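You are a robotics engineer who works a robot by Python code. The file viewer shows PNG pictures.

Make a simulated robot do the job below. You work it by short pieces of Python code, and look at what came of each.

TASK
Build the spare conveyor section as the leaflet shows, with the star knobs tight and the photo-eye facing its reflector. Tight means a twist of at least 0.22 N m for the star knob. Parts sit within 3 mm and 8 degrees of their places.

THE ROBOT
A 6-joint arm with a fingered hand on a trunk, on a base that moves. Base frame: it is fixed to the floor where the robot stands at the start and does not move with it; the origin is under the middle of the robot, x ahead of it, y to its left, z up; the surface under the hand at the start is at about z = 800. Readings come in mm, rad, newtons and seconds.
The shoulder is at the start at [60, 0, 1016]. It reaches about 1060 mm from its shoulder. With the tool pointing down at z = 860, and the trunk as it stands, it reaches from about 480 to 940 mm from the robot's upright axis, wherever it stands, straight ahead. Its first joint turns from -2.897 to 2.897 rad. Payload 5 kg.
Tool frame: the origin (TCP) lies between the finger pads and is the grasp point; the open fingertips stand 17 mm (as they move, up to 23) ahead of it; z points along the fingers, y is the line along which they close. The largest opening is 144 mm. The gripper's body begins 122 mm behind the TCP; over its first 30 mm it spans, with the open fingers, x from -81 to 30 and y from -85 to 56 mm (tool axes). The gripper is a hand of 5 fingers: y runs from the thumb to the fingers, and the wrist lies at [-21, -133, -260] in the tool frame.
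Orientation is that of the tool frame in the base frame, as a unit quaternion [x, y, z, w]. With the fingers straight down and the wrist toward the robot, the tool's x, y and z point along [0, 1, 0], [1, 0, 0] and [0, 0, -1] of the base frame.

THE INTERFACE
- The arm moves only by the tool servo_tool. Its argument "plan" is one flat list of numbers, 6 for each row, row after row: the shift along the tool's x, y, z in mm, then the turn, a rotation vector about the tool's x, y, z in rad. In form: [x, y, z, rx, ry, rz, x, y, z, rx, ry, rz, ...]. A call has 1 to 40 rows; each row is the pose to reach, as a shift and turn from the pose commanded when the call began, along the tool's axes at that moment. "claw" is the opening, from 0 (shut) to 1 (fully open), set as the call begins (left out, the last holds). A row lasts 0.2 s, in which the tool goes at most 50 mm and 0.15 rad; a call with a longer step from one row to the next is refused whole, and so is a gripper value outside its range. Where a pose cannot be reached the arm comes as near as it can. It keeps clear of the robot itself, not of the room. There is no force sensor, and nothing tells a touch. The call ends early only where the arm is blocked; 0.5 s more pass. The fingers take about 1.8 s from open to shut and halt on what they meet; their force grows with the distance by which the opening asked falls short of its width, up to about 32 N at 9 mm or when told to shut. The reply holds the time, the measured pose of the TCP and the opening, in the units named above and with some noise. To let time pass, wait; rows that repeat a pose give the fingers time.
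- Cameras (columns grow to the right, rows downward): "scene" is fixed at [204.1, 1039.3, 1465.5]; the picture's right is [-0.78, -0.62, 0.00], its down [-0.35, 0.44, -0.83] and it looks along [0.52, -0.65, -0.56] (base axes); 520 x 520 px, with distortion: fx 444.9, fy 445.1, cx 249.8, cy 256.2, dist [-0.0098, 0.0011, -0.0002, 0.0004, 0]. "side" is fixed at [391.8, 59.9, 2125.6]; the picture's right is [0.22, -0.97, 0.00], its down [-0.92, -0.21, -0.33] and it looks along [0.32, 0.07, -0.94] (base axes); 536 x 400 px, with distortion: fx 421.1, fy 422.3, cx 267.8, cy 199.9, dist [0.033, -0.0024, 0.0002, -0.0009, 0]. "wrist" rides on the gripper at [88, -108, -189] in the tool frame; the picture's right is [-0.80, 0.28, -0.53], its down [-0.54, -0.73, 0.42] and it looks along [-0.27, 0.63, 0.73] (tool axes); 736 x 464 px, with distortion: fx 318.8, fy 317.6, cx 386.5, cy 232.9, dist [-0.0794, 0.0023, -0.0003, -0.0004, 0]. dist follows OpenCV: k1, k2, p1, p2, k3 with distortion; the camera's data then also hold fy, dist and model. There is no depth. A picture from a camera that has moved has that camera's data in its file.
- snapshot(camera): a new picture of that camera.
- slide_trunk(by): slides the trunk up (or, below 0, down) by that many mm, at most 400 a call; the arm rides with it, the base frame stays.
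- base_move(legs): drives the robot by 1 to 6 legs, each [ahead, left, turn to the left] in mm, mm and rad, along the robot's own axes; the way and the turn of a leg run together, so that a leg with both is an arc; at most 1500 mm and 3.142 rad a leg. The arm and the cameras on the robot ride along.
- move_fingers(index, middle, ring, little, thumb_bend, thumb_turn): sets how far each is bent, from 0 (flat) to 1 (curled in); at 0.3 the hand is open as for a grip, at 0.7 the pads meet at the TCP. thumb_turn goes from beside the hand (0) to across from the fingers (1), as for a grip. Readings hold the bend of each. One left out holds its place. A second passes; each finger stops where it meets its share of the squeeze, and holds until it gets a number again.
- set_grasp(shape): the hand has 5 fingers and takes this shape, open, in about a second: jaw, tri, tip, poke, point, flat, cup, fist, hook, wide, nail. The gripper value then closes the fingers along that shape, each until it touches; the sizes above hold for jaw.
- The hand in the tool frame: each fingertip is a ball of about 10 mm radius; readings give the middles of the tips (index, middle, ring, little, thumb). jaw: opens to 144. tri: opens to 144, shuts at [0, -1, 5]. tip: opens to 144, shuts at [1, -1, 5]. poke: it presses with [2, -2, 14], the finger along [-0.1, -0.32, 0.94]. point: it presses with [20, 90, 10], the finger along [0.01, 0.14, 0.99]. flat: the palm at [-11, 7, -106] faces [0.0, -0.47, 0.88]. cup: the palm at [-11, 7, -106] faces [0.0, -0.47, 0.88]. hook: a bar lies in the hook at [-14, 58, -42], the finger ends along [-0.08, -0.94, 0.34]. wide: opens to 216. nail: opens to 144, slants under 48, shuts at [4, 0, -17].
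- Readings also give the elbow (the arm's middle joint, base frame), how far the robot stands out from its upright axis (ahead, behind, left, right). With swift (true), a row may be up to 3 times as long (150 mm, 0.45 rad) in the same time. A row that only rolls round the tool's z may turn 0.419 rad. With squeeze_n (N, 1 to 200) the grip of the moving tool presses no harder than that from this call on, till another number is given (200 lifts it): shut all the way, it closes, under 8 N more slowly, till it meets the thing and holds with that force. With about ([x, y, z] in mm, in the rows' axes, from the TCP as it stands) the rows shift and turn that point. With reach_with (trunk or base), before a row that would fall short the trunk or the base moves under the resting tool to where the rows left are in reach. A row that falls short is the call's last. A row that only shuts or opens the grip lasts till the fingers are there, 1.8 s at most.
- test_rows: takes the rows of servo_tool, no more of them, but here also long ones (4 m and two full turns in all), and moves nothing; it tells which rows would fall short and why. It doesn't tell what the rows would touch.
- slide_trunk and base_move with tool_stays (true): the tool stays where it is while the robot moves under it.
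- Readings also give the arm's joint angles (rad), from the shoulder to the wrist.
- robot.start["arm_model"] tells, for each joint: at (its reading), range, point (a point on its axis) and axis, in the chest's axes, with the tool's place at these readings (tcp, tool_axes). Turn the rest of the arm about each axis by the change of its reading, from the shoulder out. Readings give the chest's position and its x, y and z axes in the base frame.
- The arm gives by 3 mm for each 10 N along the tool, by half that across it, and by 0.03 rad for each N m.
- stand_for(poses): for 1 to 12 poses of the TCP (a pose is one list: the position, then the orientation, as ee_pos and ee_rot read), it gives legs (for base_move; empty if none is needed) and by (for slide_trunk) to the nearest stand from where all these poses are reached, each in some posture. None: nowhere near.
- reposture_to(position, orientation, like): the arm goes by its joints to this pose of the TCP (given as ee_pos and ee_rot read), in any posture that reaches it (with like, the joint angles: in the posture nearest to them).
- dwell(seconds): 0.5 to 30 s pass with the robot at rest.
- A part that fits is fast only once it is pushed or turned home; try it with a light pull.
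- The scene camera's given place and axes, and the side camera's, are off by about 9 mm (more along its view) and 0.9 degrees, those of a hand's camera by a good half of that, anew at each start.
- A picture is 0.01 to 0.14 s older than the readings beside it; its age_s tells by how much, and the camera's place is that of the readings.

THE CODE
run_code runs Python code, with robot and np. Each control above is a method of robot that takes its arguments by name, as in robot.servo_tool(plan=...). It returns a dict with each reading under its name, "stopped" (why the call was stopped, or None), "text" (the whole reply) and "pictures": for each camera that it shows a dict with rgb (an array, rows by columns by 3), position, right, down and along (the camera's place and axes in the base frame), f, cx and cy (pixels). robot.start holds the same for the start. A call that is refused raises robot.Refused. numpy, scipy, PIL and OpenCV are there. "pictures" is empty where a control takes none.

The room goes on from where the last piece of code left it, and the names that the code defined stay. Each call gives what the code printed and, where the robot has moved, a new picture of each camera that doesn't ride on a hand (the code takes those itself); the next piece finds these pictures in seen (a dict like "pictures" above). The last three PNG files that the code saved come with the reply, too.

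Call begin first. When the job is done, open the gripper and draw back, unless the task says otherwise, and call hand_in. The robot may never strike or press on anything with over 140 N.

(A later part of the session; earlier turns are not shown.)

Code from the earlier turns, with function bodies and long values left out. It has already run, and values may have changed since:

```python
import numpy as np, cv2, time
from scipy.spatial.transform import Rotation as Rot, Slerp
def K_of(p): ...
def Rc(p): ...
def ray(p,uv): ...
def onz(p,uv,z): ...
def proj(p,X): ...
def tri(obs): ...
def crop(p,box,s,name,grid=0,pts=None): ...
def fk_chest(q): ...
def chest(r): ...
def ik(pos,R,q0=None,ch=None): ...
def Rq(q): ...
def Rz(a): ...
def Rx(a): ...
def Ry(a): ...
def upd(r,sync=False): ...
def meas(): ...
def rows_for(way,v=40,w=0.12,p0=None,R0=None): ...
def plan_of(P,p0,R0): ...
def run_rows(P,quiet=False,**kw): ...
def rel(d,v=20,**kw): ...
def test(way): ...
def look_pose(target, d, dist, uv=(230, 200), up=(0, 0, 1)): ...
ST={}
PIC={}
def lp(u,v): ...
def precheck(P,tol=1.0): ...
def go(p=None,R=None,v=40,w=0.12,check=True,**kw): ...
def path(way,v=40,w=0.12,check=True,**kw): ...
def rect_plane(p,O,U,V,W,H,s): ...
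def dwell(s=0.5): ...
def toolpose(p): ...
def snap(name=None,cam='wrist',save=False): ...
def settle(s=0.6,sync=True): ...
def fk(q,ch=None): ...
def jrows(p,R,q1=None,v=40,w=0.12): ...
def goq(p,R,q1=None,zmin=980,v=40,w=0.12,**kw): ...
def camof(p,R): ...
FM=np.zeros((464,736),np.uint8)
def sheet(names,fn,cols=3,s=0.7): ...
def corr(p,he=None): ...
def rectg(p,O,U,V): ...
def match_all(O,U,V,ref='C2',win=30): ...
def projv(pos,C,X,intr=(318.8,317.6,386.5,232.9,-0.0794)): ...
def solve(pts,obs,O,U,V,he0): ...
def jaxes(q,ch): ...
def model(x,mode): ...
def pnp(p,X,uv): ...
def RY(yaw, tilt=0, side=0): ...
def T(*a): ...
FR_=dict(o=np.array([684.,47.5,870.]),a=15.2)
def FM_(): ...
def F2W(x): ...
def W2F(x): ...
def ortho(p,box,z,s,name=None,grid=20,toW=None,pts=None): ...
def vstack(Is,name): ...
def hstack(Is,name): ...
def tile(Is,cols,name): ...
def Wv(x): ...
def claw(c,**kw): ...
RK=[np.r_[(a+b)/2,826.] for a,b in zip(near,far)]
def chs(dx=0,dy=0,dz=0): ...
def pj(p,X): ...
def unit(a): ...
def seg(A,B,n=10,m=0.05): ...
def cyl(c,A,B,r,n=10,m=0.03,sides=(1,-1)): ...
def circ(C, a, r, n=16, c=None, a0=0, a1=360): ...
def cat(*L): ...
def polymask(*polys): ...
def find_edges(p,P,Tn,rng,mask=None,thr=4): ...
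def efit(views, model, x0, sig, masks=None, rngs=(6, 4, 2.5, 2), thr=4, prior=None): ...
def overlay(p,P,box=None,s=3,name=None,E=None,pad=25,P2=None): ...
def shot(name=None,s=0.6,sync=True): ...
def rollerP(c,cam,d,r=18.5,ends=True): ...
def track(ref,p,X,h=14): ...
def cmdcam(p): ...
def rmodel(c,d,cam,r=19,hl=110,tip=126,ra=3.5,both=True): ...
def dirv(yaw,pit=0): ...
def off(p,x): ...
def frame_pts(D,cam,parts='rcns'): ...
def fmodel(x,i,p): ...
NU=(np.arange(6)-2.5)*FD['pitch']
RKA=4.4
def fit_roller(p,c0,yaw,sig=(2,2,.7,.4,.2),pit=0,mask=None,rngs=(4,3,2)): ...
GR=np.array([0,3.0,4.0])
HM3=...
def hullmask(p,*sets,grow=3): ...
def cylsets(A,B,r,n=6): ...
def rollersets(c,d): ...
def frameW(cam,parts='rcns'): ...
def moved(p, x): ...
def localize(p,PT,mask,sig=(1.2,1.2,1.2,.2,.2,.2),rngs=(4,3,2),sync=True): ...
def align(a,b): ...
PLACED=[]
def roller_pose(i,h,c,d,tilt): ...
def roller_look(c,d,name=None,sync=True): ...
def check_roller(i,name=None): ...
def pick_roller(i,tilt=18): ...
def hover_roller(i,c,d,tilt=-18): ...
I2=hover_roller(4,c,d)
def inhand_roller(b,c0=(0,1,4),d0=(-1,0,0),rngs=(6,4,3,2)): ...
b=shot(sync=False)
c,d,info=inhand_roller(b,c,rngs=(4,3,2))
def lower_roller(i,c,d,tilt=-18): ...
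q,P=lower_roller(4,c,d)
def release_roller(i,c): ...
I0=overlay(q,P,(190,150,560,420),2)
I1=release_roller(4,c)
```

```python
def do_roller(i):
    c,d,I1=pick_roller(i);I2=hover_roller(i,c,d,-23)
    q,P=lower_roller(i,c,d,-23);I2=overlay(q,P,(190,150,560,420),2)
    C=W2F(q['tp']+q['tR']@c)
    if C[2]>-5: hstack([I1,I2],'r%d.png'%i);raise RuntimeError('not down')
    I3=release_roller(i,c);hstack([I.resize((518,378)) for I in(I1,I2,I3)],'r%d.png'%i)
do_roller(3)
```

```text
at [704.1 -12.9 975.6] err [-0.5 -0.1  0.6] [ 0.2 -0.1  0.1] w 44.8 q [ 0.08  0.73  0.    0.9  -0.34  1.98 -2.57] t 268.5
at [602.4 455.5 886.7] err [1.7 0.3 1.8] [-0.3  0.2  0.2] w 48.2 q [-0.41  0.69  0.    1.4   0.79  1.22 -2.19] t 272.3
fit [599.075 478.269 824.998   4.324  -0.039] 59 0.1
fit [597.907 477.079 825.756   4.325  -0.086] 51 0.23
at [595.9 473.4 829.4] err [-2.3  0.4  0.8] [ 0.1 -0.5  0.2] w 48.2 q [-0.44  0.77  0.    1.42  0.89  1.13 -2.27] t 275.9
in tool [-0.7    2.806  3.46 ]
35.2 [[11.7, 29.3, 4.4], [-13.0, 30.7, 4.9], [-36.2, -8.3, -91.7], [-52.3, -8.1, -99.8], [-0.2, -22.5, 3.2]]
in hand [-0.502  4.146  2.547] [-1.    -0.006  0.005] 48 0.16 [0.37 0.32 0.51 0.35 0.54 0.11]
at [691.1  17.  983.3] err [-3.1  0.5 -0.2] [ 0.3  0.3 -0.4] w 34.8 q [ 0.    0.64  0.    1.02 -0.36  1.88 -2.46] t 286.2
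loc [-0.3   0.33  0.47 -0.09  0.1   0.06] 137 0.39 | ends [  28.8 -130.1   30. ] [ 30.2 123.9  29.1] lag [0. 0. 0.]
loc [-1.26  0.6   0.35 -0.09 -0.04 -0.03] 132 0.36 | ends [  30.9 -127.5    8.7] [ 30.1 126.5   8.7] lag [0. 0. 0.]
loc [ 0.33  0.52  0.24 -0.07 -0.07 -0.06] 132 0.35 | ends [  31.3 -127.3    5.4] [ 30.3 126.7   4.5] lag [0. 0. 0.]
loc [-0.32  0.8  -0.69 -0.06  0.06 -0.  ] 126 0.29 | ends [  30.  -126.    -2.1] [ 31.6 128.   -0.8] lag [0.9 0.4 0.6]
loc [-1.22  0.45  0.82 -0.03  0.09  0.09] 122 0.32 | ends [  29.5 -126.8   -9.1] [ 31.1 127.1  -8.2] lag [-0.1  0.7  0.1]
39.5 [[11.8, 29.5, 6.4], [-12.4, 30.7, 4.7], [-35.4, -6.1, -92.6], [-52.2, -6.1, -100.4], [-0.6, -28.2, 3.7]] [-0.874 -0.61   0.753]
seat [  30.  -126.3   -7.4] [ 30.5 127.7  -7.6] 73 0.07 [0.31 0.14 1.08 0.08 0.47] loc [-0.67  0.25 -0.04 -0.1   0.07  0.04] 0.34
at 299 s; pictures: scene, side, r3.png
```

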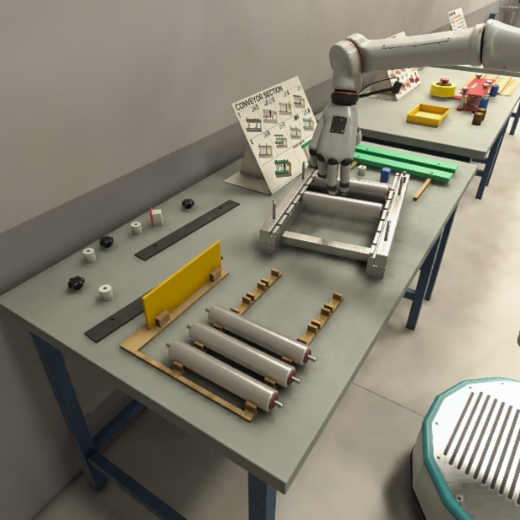

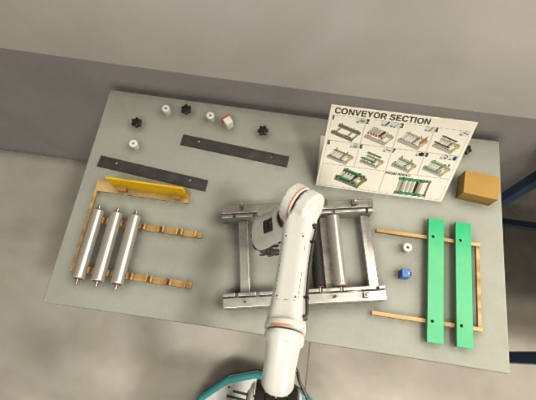

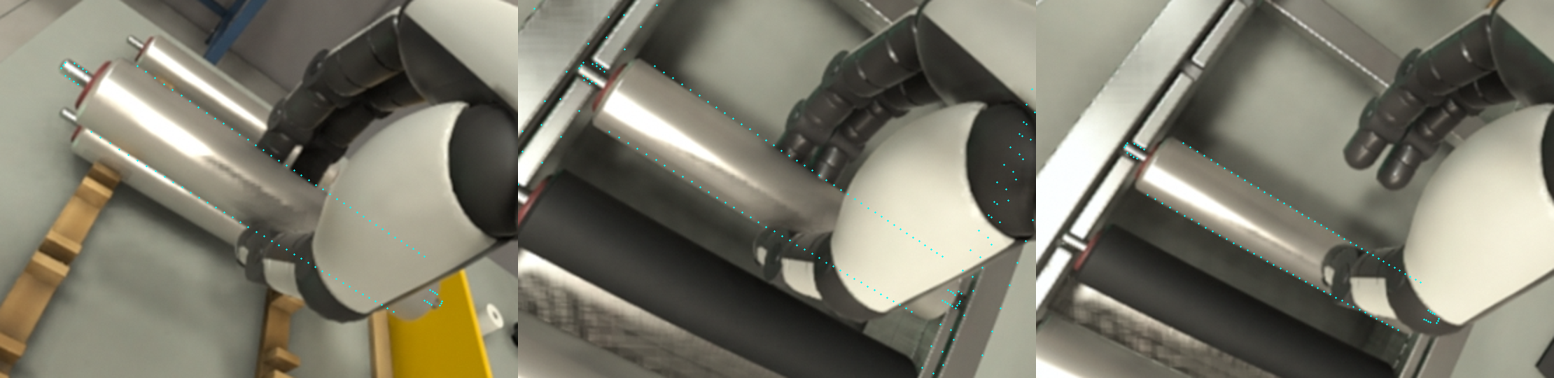

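```python
def onplane(p,uv,X,n):
    o,dd=ray(p,np.array(uv,float));return o+dd*((np.array(X)-o)@n)/(dd@n)
for n,uv in[('F1',(148.7,203.7)),('F1',(121,194.5)),('F0',(276.5,200)),('F0',(257,192)),('F0',(349,229)),('F0',(366,236)),('F0',(362,227)),('F0',(365,229)),('F1',(74,188))]:
    print(n,uv,W2F(onplane(corr(PIC[n]),uv,F2W([0,114.9,0]),FM_()[:,1])).round(1))
do_roller(2)
```

```text
F1 (148.7, 203.7) [-116.5  114.9  -39.1]
F1 (121, 194.5) [-144.1  114.9  -38.8]
F0 (276.5, 200) [142.2 114.9 -39.6]
F0 (257, 192) [116.3 114.9 -38.6]
F0 (349, 229) [250.1 114.9 -42.3]
F0 (366, 236) [279.1 114.9 -43.5]
F0 (362, 227) [262.5 114.9 -25.8]
F0 (365, 229) [268.5 114.9 -27.7]
F1 (74, 188) [-193.4  114.9  -58.8]
at [681.4  55.5 975.2] err [-1.8  0.9  0.2] [ 0.1 -0.   0. ] w 44.2 q [-0.06  0.6   0.    1.1  -0.32  1.79 -2.38] t 299.7
at [593.3 514.3 886.6] err [-2.4 -0.9  1.7] [0.1 0.3 0.3] w 48.0 q [-0.49  0.74  0.    1.31  0.82  1.15 -2.1 ] t 302.9
fit [594.248 537.542 825.184   4.465  -0.001] 57 0.11
fit [593.129 539.053 826.229   4.285  -0.04 ] 51 0.16
at [594.1 533.  830.4] err [ 0.7 -2.   1.3] [0.1 0.1 0. ] w 48.0 q [-0.52  0.83  0.    1.3   0.9   1.08 -2.16] t 306.9
in tool [0.752 3.142 4.834]
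34.2 [[11.6, 30.0, 5.7], [-12.8, 30.1, 5.5], [-35.3, -9.2, -88.7], [-50.8, -9.1, -97.2], [-0.5, -23.7, 2.4]]
in hand [0.093 3.397 2.672] [-1.     0.005  0.005] 47 0.11 [0.31 0.31 0.5  0.35 0.53 0.1 ]
at [679.   76.8 990. ] err [ 1.4 -0.1  6.7] [0.1 0.  0.2] w 34.2 q [-0.09  0.6   0.    1.08 -0.33  1.82 -2.35] t 316.2
loc [-0.67  0.6  -1.47  0.03 -0.01  0.04] 126 0.33 | ends [ -30.9 -126.8   31.4] [-32.4 127.2  31.9] lag [0. 0. 0.]
loc [ 0.47  0.32 -0.51 -0.06  0.02  0.05] 119 0.32 | ends [ -30.2 -125.6    8.9] [-29.5 128.4   8.9] lag [0. 0. 0.]
loc [-0.13  0.31 -0.86 -0.04 -0.01  0.  ] 118 0.31 | ends [ -31.1 -126.9    5.7] [-30.4 127.1   5.9] lag [0. 0. 0.]
loc [-0.34  0.32 -1.07  0.01 -0.14  0.03] 117 0.33 | ends [ -29.9 -127.4   -2.1] [-31.1 126.6  -3.2] lag [-0.3 -0.5 -0.7]
loc [-0.77  1.09 -0.79 -0.    0.07  0.01] 113 0.25 | ends [ -31.1 -127.3   -8.4] [-31.8 126.7  -8. ] lag [-0.5  0.4  0.6]
42.1 [[12.2, 30.6, 5.1], [-11.9, 31.6, 5.2], [-36.1, -6.8, -94.0], [-52.3, -7.2, -99.8], [-0.3, -28.4, 3.5]] [-3.239 -0.909 -0.963]
seat [ -31.4 -127.5   -6.2] [-30.8 126.5  -6.5] 71 0.11 [0.32 0.14 1.09 0.09 0.47] loc [-1.13  0.34 -0.2   0.    0.05 -0.01] 0.34
at 329 s; pictures: scene, side, r2.png
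```

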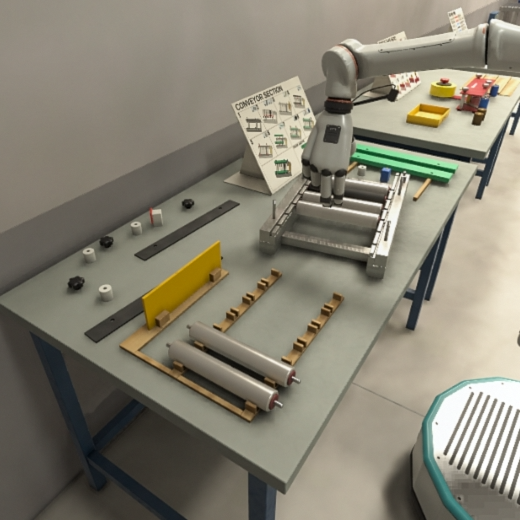

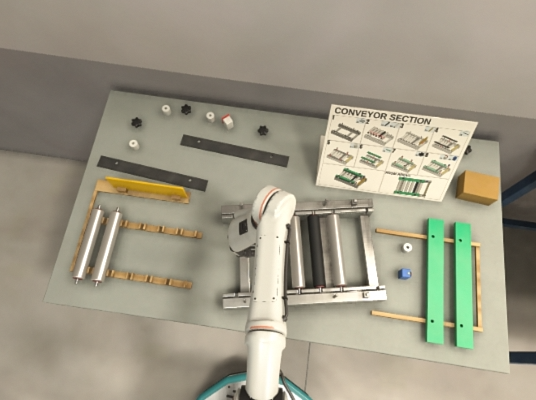

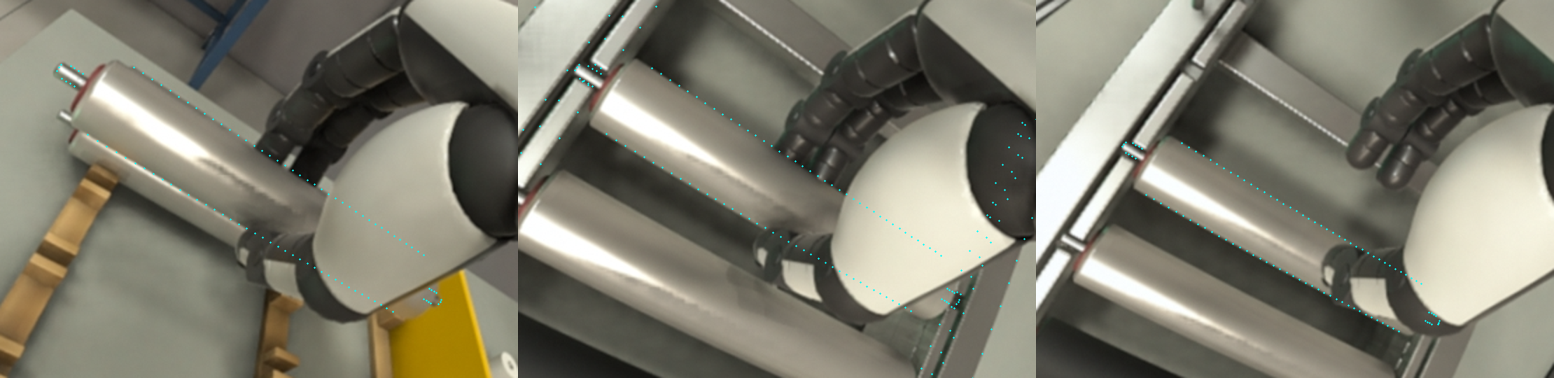

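```python
do_roller(1);do_roller(0)
```

```text
at [666.1 115.2 975.4] err [0.1 1.5 0.4] [ 0.2 -0.   0.2] w 44.8 q [-0.16  0.58  0.    1.14 -0.29  1.75 -2.27] t 329.8
at [592.4 575.2 886.3] err [0.9 0.3 1.4] [-0.   0.1 -0.3] w 48.5 q [-0.58  0.82  0.    1.17  0.81  1.09 -1.97] t 333.0
fit [589.006 598.344 825.551   4.466  -0.02 ] 59 0.08
fit [588.865 598.682 826.616   4.351   0.039] 51 0.16
at [586.9 593.3 828.3] err [-2.3 -1.3 -1.2] [-0.1 -0.2  0.2] w 48.5 q [-0.6   0.92  0.    1.15  0.88  1.03 -2.03] t 336.6
in tool [-0.822  2.968  4.115]
34.5 [[13.3, 29.6, 5.3], [-12.8, 29.2, 5.2], [-36.2, -8.4, -87.9], [-51.1, -10.1, -95.9], [0.3, -22.7, 3.2]]
in hand [-0.515  2.592  2.698] [-1.    -0.009  0.001] 50 0.12 [0.33 0.33 0.51 0.33 0.56 0.12]
at [659.3 137.7 985.8] err [-0.7  0.8  2.8] [-0.2  0.3 -0. ] w 33.6 q [-0.2   0.58  0.    1.12 -0.31  1.78 -2.24] t 346.5
loc [-1.96 -0.93  0.34  0.04  0.21  0.06] 89 0.35 | ends [ -92.4 -128.3   33.9] [-92.9 125.7  31.8] lag [0. 0. 0.]
loc [-0.66 -0.86 -0.07 -0.18  0.08 -0.04] 92 0.24 | ends [ -92.9 -127.3    6.3] [-93.1 126.7   7. ] lag [0. 0. 0.]
loc [-0.25  1.82 -0.66  0.    0.19  0.13] 97 0.32 | ends [ -91.5 -126.6    5. ] [-92.2 127.4   5.1] lag [0. 0. 0.]
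loc [-0.95 -0.27 -0.21 -0.02 -0.05  0.06] 93 0.27 | ends [ -94.4 -127.9   -2.6] [-92.4 126.1  -2.1] lag [-1.1  0.4 -0.3]
loc [-0.61  0.86 -0.17  0.04  0.02  0.04] 91 0.27 | ends [ -94.3 -127.3   -8.6] [-92.6 126.7  -8.2] lag [-0.5  0.6  0.4]
40.2 [[12.7, 30.3, 5.5], [-12.9, 29.5, 4.7], [-34.5, -6.5, -92.9], [-51.9, -7.5, -99.7], [0.0, -27.5, 3.7]] [-2.561  0.164  1.813]
seat [ -94.  -126.8   -1.4] [-93.3 127.2  -2.4] 73 0.25 [0.33 0.17 1.33 0.09 0.48] loc [0.64 0.1  0.65 0.01 0.12 0.04] 0.28
at [647.8 174.7 975.9] err [-1.6  0.9  0.9] [-0.  -0.2  0. ] w 44.5 q [-0.26  0.56  0.    1.16 -0.28  1.72 -2.15] t 359.7
at [584.5 632.6 889.6] err [-2.2 -1.8  4.7] [ 0.2  0.1 -0.1] w 47.5 q [-0.65  0.92  0.    1.    0.78  1.07 -1.84] t 362.9
fit [585.625 658.84  825.91    4.313  -0.074] 49 0.2
fit [583.947 658.077 826.156   4.365  -0.06 ] 48 0.15
at [582.  655.3 827.9] err [-2.3  1.3 -1.1] [-0.3 -0.1  0.4] w 47.6 q [-0.68  1.03  0.    0.95  0.83  1.01 -1.88] t 367.1
in tool [-1.233  3.133  3.784]
33.5 [[12.5, 30.0, 5.7], [-12.5, 30.1, 4.8], [-35.1, -7.2, -91.8], [-52.1, -7.3, -99.6], [-0.2, -21.5, 3.5]]
in hand [0.521 4.598 2.761] [-1.    -0.004  0.004] 38 0.19 [0.38 0.35 0.49 0.37 0.54 0.12]
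at [642.3 195.3 984.3] err [-2.3  0.4  0.5] [ 0.   0.1 -0.1] w 33.5 q [-0.29  0.56  0.    1.14 -0.28  1.73 -2.13] t 377.6
loc [-0.83  0.45 -0.16  0.08  0.22  0.04] 87 0.29 | ends [-154.7 -127.1   30.7] [-154.3  126.9   29.3] lag [0. 0. 0.]
loc [ 0.32 -0.    0.9  -0.04  0.28  0.03] 85 0.22 | ends [-153.6 -126.2    8.5] [-155.4  127.8    9. ] lag [0. 0. 0.]
loc [-0.76  0.2   0.62 -0.13  0.31  0.08] 79 0.23 | ends [-154.6 -126.9    4.4] [-154.   127.1    4.6] lag [0. 0. 0.]
loc [ 0.29  1.66  0.67 -0.11  0.37  0.08] 87 0.3 | ends [-154.9 -126.9   -1.1] [-154.4  127.1   -2.4] lag [0.1 0.1 0.2]
loc [-0.67 -1.54  1.34 -0.05 -0.02  0.09] 77 0.22 | ends [-155.2 -126.5  -10.3] [-154.6  127.5  -10.1] lag [ 0.4  0.4 -1.4]
41.3 [[13.1, 31.6, 5.1], [-13.0, 29.5, 4.4], [-35.9, -6.4, -92.8], [-52.8, -8.1, -100.5], [1.5, -29.0, 3.8]] [-1.148 -0.835  0.155]
seat [-155.4 -125.3   -7.6] [-155.1  128.7   -7.6] 68 0.15 [0.41 0.15 1.15 0.08 0.48] loc [ 0.57 -0.68  0.29 -0.12  0.21  0.01] 0.23
at 390 s; pictures: scene, side, r1.png, r0.png
```

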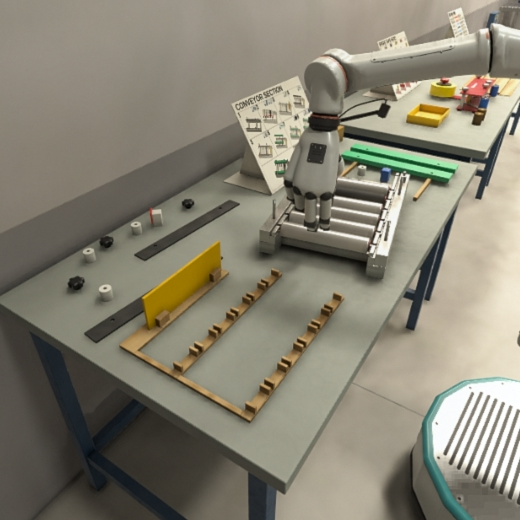

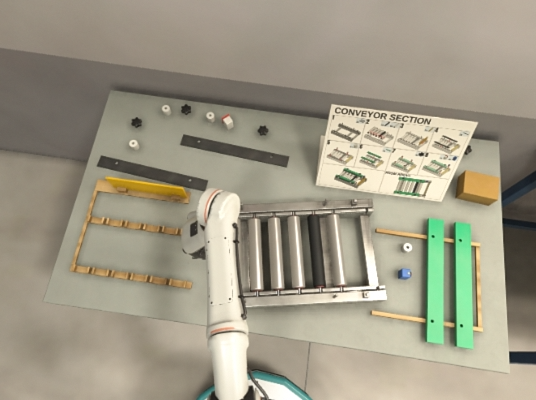

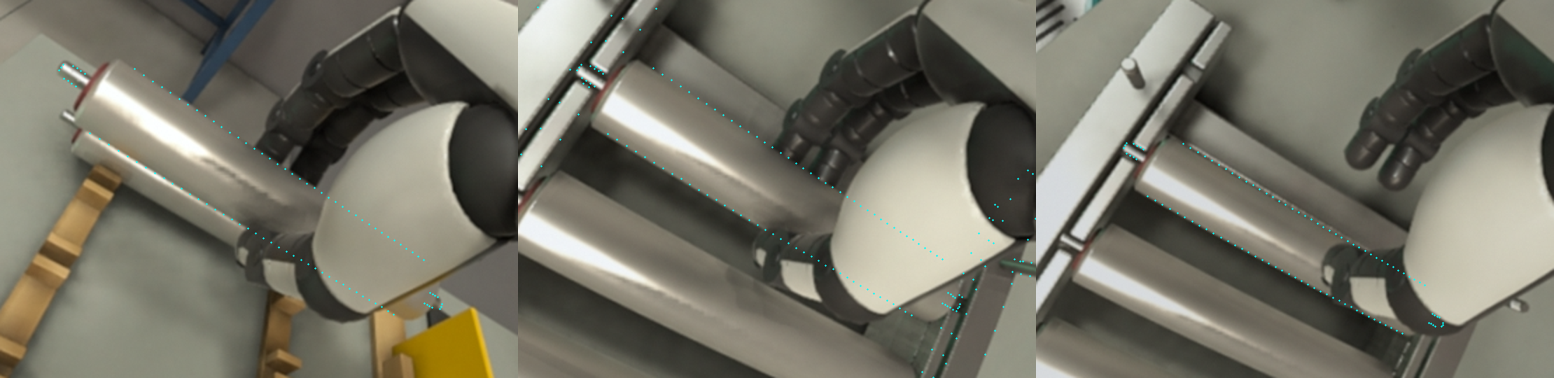

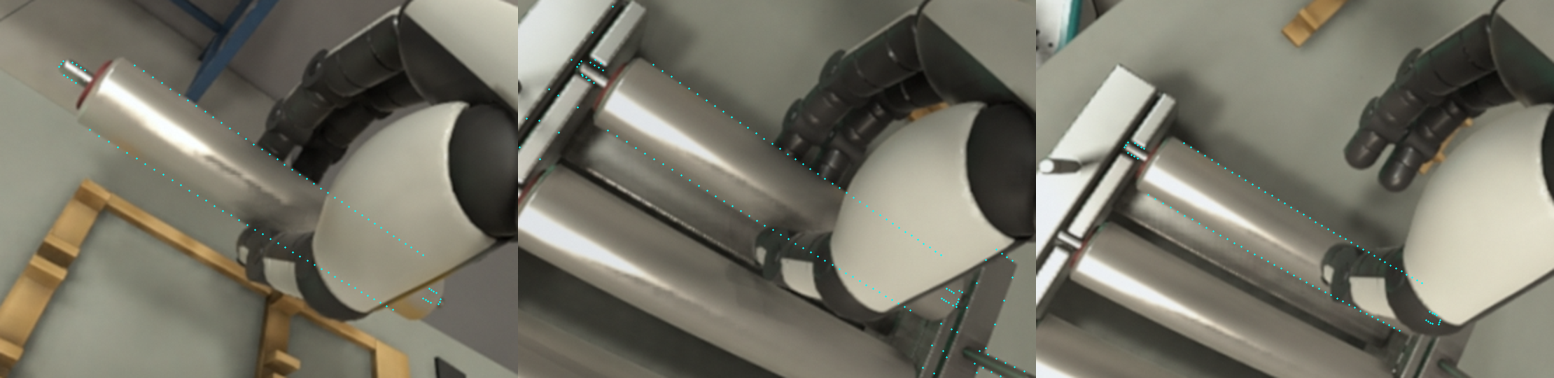

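```python
go(ST['p']*[1,1,0]+[0,0,1000])
Is=[]
for n,uv_ in[('K0',(-60,-120)),('K1',(130,-120)),('K2',(-20,110)),('K3',(170,110))]:
    goq(F2W([*uv_,120]),RY(FR_['a']+10));b=shot(n)
    M=HM3|hullmask(b,*[s for k in PLACED for s in rollersets(F2W([NU[k],0,-8]),FM_()[:,1])])
    q,i2=localize(b,frameW(b['position']),M);PIC[n]=q;print(i2['x'],i2['med'])
def allr(q): return np.vstack([rmodel(F2W([u,0,-8.3]),FM_()[:,1],q['position'],19,110,127)[0] for u in NU])
vstack([ortho(PIC['K0'],(-200,-150,200,-70),-8,4,grid=0),ortho(PIC['K1'],(-200,-150,200,-70),-8,4,grid=0),ortho(PIC['K2'],(-200,70,200,150),-8,4,grid=0),ortho(PIC['K3'],(-200,70,200,150),-8,4,grid=0)],'a.png')
overlay(PIC['K0'],allr(PIC['K0']),(60,100,460,400),3.5,'b.png')
```

```text
at [ 634.1  232.7 1000.9] err [ 0.3 -0.   0.9] [ 0.3  0.  -0.1] w 44.6 q [-0.35  0.57  0.    1.09 -0.3   1.76 -2.08] t 391.2
at [550.9  74.1 990. ] err [-2.7  0.1  0.5] [ 0.7 -0.3 -0.3] w 44.6 q [ 0.02 -0.15  0.    2.12  0.3   0.74 -0.98] t 394.4
[ 0.42   0.263  0.853 -0.087  0.025  0.018] 0.13
at [ 602.8 -106.7  989.7] err [-2.7  2.   0.2] [ 0.1  0.1 -0. ] w 44.6 q [ 0.4   0.1   0.    1.85  0.38  1.   -1.47] t 397.0
[1.456 0.795 0.926 0.047 0.024 0.104] 0.14
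at [787.  100.2 990.1] err [1.2 1.8 0.6] [-0.4  0.4  0.2] w 44.6 q [-0.04  0.51  0.    1.28  0.1   0.91 -0.83] t 399.8
[ 0.567 -1.21  -0.851 -0.143 -0.009  0.049] 0.15
at [837.2 -81.3 994. ] err [-0.5  3.1  4.5] [ 0.6  0.  -0.1] w 44.6 q [ 0.24  0.75  0.    0.89  0.14  1.2  -1.17] t 401.9
[-0.056  1.06  -0.    -0.007  0.115  0.112] 0.15
at 402 s; pictures: scene, side, a.png, b.png
```

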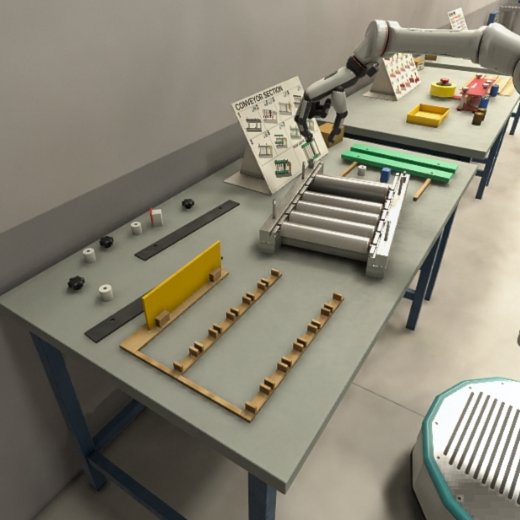

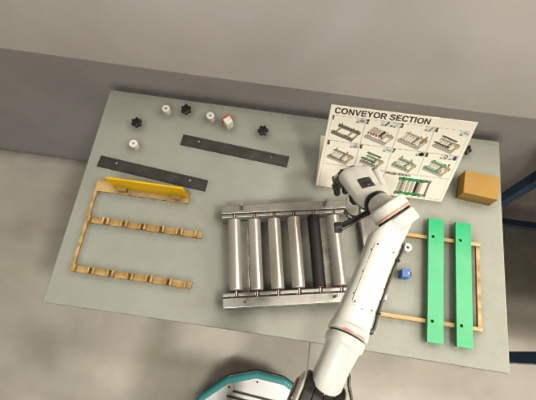

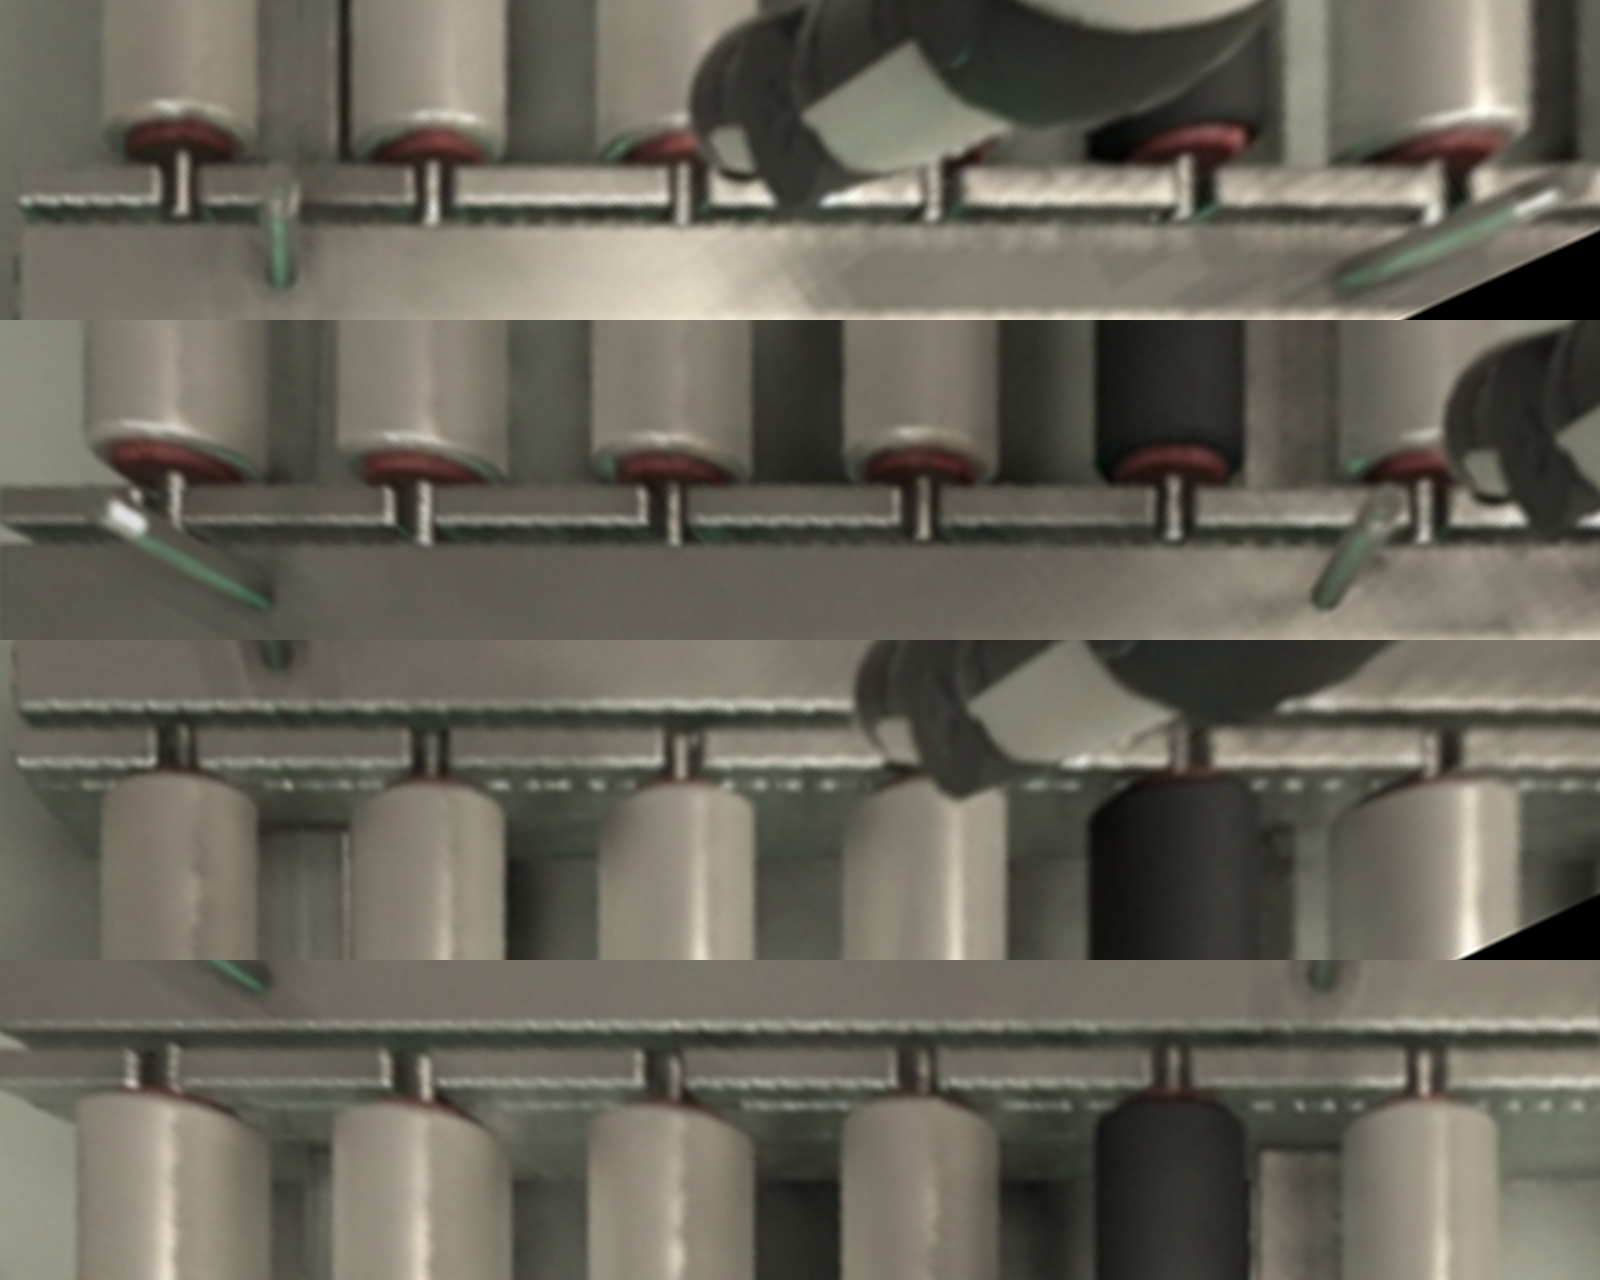

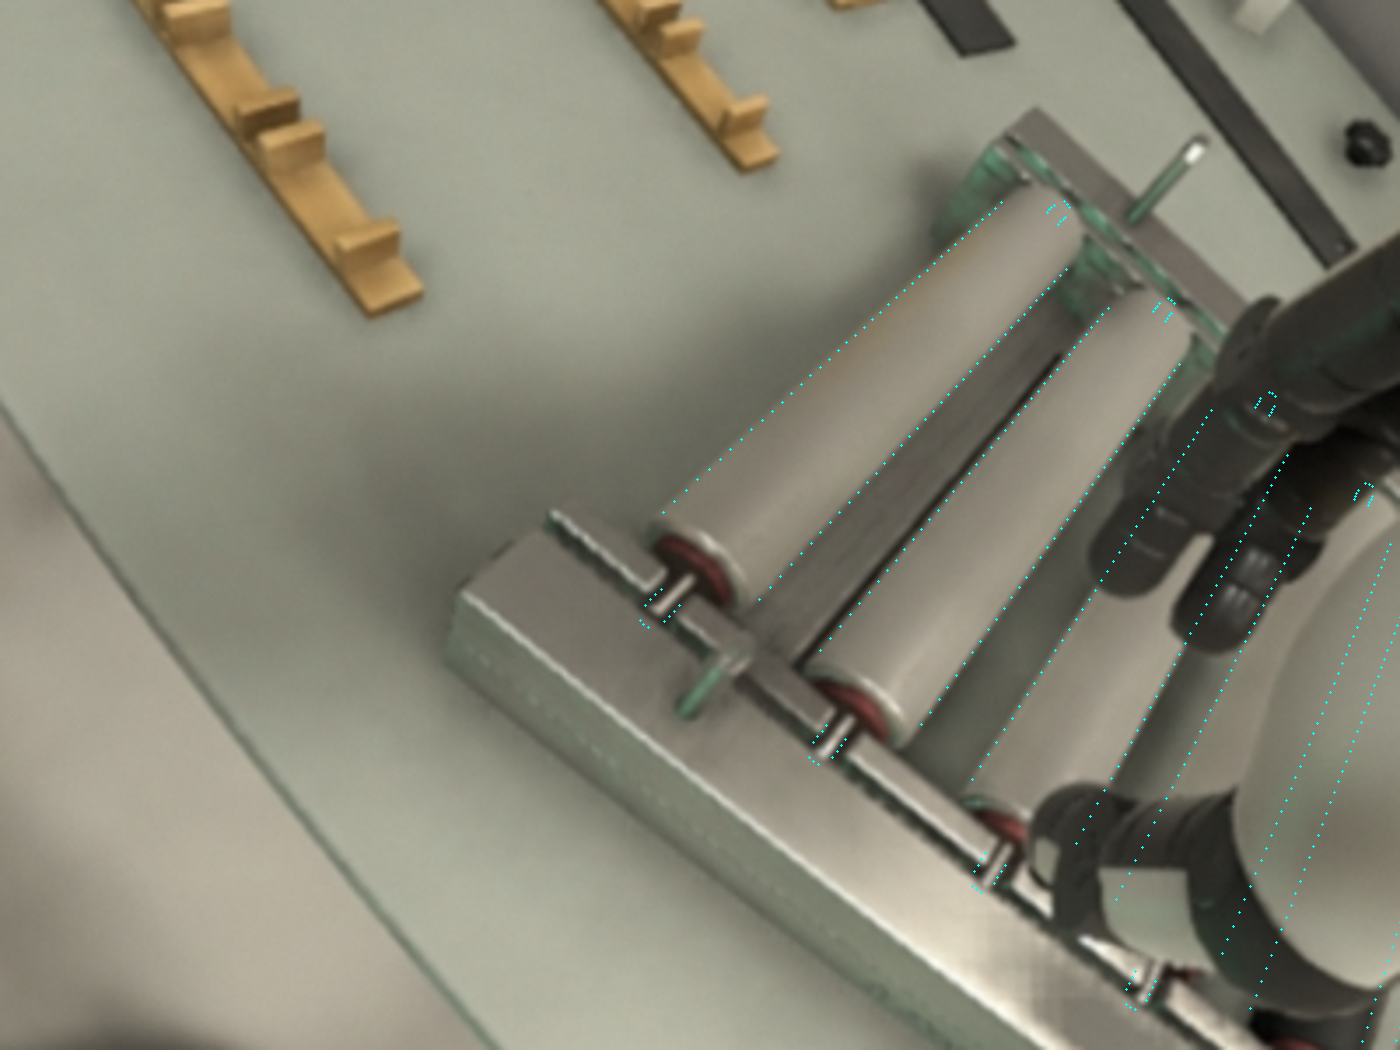

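```python
def base_to(x,y,h=None):
    X,Y,H=ST['r']['robot x, y, heading'];d=Rz(np.degrees(-H))[:2,:2]@np.array([x-X,y-Y])
    r=robot.base_move(legs=[[float(d[0]),float(d[1]),0.0 if h is None else float(h-H)]]);upd(r,True)
    print('base',r['stopped'],r['robot x, y, heading'],r['chest position'],r['ee_pos']);shot()
    return r
def trunk(by):
    r=robot.slide_trunk(by=by);upd(r,True);shot();print('trunk',r['stopped'],r['chest position'],r['ee_pos'])
def fixed_mask(b):
    return hullmask(b,*[s for k in PLACED for s in rollersets(F2W([NU[k],0,-8]),FM_()[:,1])],*[s for o in EXTRA for s in o])
EXTRA=[]
goq(F2W([0,0,150]),RY(FR_['a']))
base_to(100,100)
b=shot();q,i2=localize(b,frameW(b['position']),HM3|fixed_mask(b),sig=(4,4,2,.3,.3,.5),rngs=(8,6,4,3,2),sync=False);print(i2['x'],i2['n'],i2['med'])
PLc=np.array([795,529,891.])
goq(PLc+[0,0,110],RY(4.4));a=shot('Y0')
go(PLc+[0,0,40]);b=shot('Y1')
sheet(['Y0','Y1'],'a.png',2,1.0)
```

```text
at [ 682.3   51.1 1013.7] err [-3.1  2.  -5.8] [ 0.1 -0.1  0.1] w 44.6 q [ 0.02  0.16  0.    1.71  0.09  0.78 -0.66] t 404.8
base None [96.6, 101.6, -0.0] [98.5, 101.1, 1014.8] [779.9, 150.7, 1015.1]
[ 1.235  0.154 -0.965 -0.183  0.001  0.087] 94 0.19
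at [ 794.7  532.7 1001.6] err [-0.3  3.7  0.6] [ 0.1 -0.1  0.1] w 44.6 q [-0.67  0.6   0.    1.12 -0.72  1.06  0.48] t 410.4
at [794.8 531.4 930.6] err [-0.2  2.4 -0.4] [ 0.1 -0.1 -0. ] w 44.6 q [-0.66  0.62  0.    1.25 -0.73  0.89  0.63] t 411.9
at 412 s; pictures: scene, side, a.png
```

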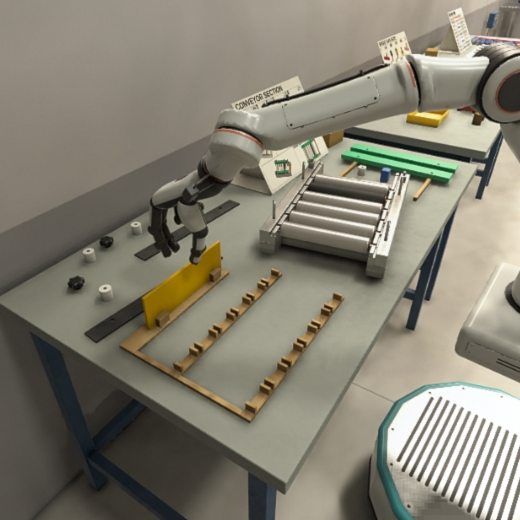

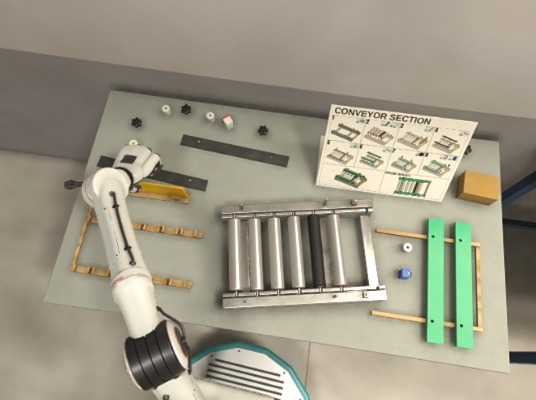

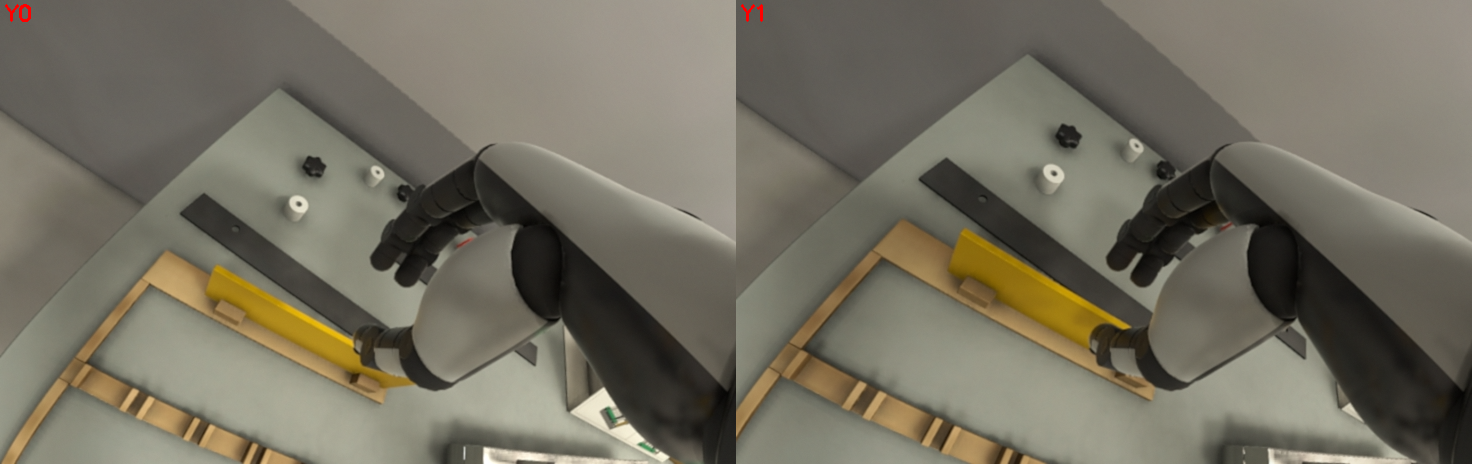

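```python
import itertools
def boxedges(C,M,h,cam,step=8,skip=(),sil=False,m=.06):
    # box centre C, axes M (columns), half sizes h; visible edges (or silhouette only); skip faces like (2,-1)
    cl=(np.array(cam)-C)@M;h=np.array(h,float);L=[]
    for a in range(3):
        i,j=[k for k in range(3) if k!=a]
        for si,sj in itertools.product((1,-1),repeat=2):
            A=np.zeros(3);A[i]=si*h[i];A[j]=sj*h[j];B=A.copy();A[a]=-h[a];B[a]=h[a]
            n=int(max(2,min(30,round(2*H0[a]/step))));P,Tn=seg(A,B,n,m if H0[a]>15 else .3)
            v1=si*cl[i]>h[i];v2=sj*cl[j]>h[j]
            vis=(v1!=v2) if sil else (v1 or v2)
            if (i,si) in skip or (j,sj) in skip: continue
            P=C+P@M.T
            if not vis: P=P*0+cam
            L.append((P,Tn@M.T))
    return cat(*L)
def pose6(x): return np.array(x[:3]),Rz(x[3])@Ry(x[4])@Rx(x[5])
def perview(P,Tn,p,e):
    c=p['position'];return c+e[:3]+(P-c)@Rot.from_rotvec(np.radians(e[3:])).as_matrix().T,Tn
def mfit(names,masks,model,x0,sig,rngs=(6,4,3,2),thr=4,cams=None):
    vs=[corr(PIC[n]) for n in names];k=len(x0)
    def m(x,i,p):
        P,Tn=model(x[:k],p);return perview(P,Tn,p,x[k+6*i:][:6])
    x,info=efit(vs,m,np.r_[x0,np.zeros(6*len(vs))],np.r_[sig,np.tile([.7,.7,.7,.12,.12,.12],len(vs))],masks,rngs=rngs,thr=thr)
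    info['P']=[m(x,i,p)[0] for i,p in enumerate(vs)];info['vs']=vs;info['e']=x[k:].reshape(-1,6)
    print(x[:k].round(2),info['n'],info['med'],info['sd'][:k]);return x[:k],info
FMd=cv2.dilate(FM,np.ones((7,7),np.uint8))
H0=[3,123,42]
def plm(x,p):
    C,M=pose6(np.r_[x[:3],x[3],x[4],0]);return boxedges(C-M[:,2]*x[7],M,x[5:8],p['position'])
x,info=mfit(['R4','R0','F2','F3','Y0','Y1'],[FMd]*4+[HM3]*2,plm,[795,529,891,4.4,0,3,124,43],[3,3,3,1,1,1,3,3]);XP=x
tile([overlay(info['vs'][i],info['P'][i],b_,2.6) for i,b_ in[(0,(80,100,380,360)),(1,(200,20,500,280)),(2,(0,0,300,260)),(5,(170,180,470,440))]],2,'a.png')
```

```text
<string>:4: RuntimeWarning: invalid value encountered in divide
[794.2  528.97 891.32   4.5   -0.55   3.   122.66  42.27] 551 0.12 [0.61 0.49 0.88 0.07 0.15 0.05 0.29 0.23]
at 412 s; pictures: a.png
```

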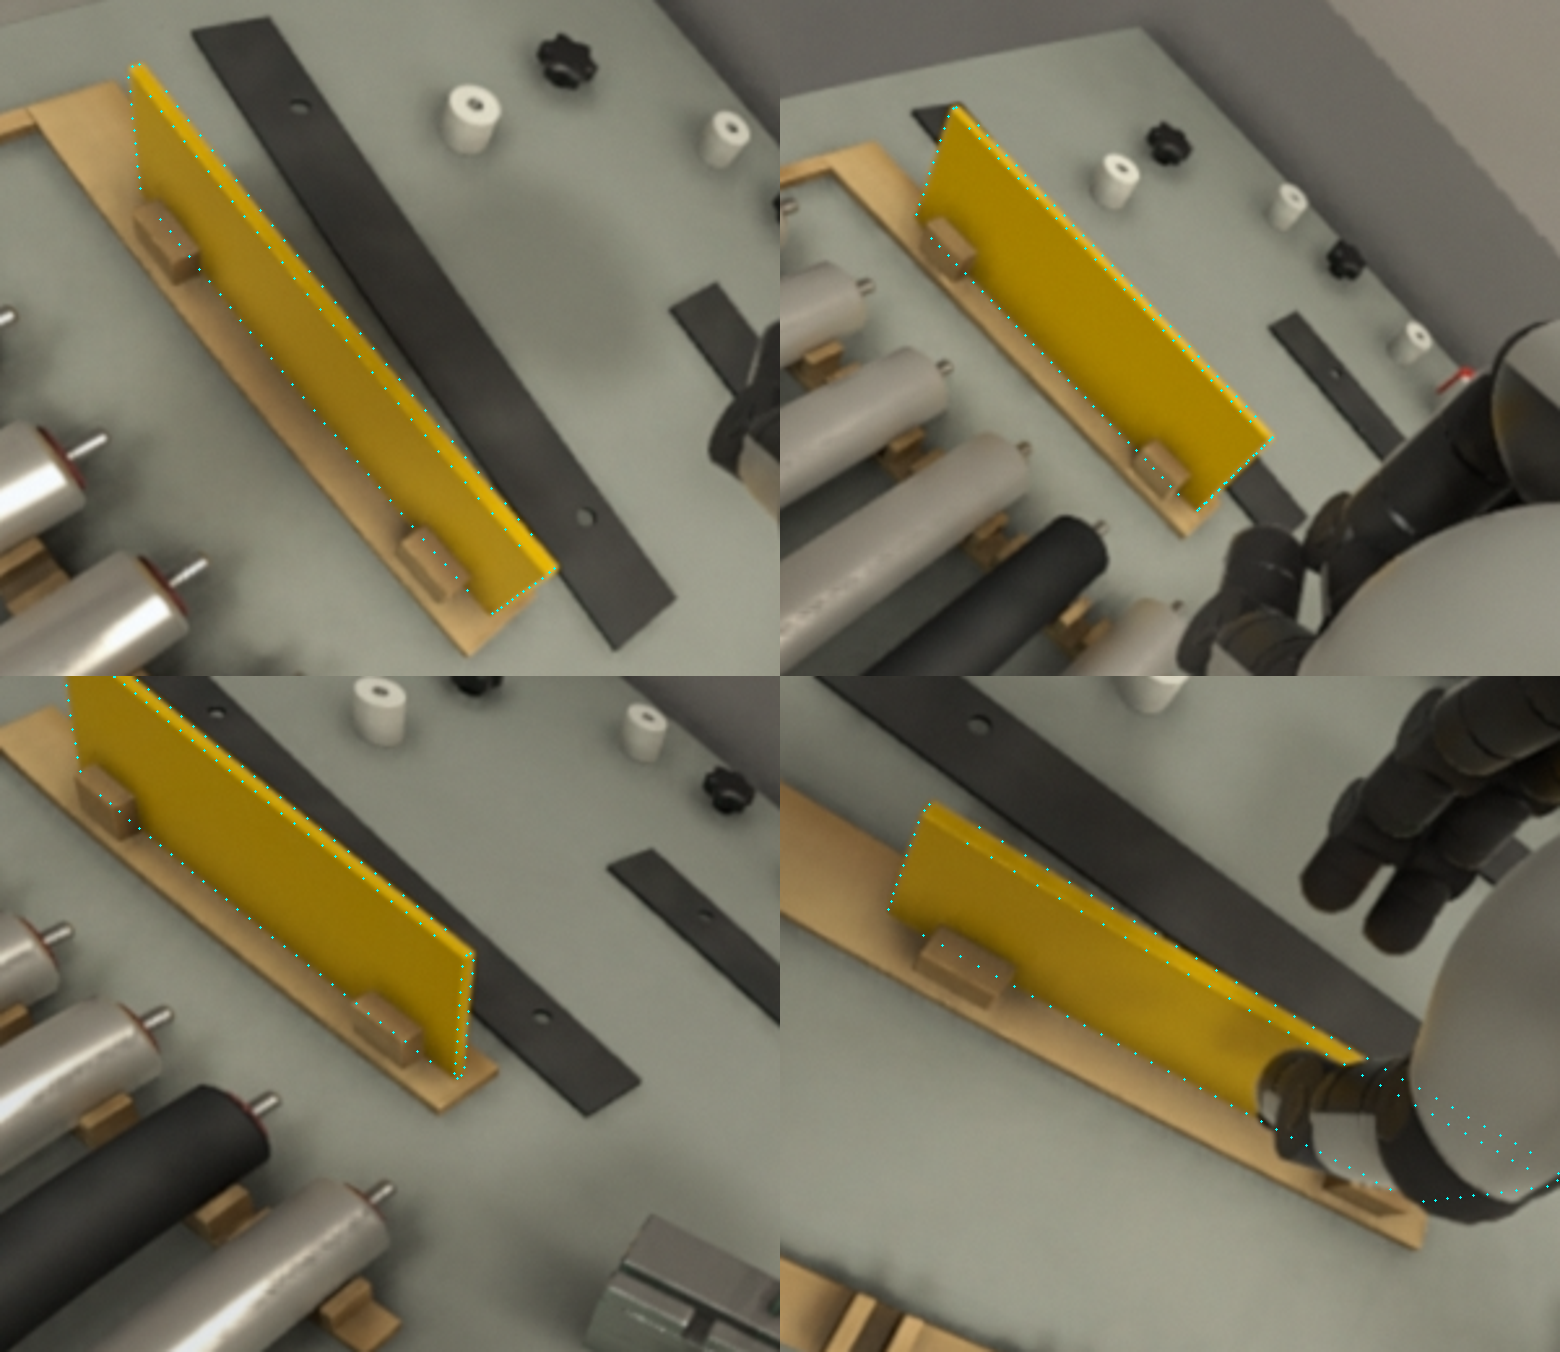

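```python
def around(n,X,half=50,s=5):
    p=corr(PIC[n]);u,v=pj(p,X)[0];return crop(p,(u-half,v-half,u+half,v+half),s,None)
tile([around(n,F2W([262,120*sg,-15]),45,5.7) for n,sg in[('L1',1),('L3',1),('F5',1),('pl6',-1),('pl6c',-1),('C13',-1)]],3,'a.png')
```

```text
Traceback (most recent call last):
  File "code43", line 4, in <module>
    tile([around(n,F2W([262,120*sg,-15]),45,5.7) for n,sg in[('L1',1),('L3',1),('F5',1),('pl6',-1),('pl6c',-1),('C13',-1)]],3,'a.png')
    ~~~~^^^^^^^^^^^^^^^^^^^^^^^^^^^^^^^^^^^^^^^^^^^^^^^^^^^^^^^^^^^^^^^^^^^^^^^^^^^^^^^^^^^^^^^^^^^^^^^^^^^^^^^^^^^^^^^^^^^^^^^^^^^^^^
  File "code17", line 27, in tile
    Image.fromarray(np.vstack([np.hstack(A[i:i+cols]) for i in range(0,len(A),cols)])).save(name)
                    ~~~~~~~~~^^^^^^^^^^^^^^^^^^^^^^^^^^^^^^^^^^^^^^^^^^^^^^^^^^^^^^^^
ValueError: all the input array dimensions except for the concatenation axis must match exactly, but along dimension 1, the array at index 0 has size 1533 and the array at index 1 has size 1539
at 412 s; pictures: none, as the robot has not moved
```

```python
def around(n,X,half=50,s=5,P=None):
    p=corr(PIC[n]) if isinstance(n,str) else n
    u,v=pj(p,X)[0].round().astype(int);box=(u-half,v-half,u+half,v+half)
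    return crop(p,box,s,None) if P is None else overlay(p,P,box,s)
tile([around(n,F2W([262,120*sg,-15]),45,5.7) for n,sg in[('L1',1),('L3',1),('F5',1),('pl6',-1),('pl6c',-1),('C13',-1)]],3,'a.png')
```

```text
at 412 s; pictures: a.png
```

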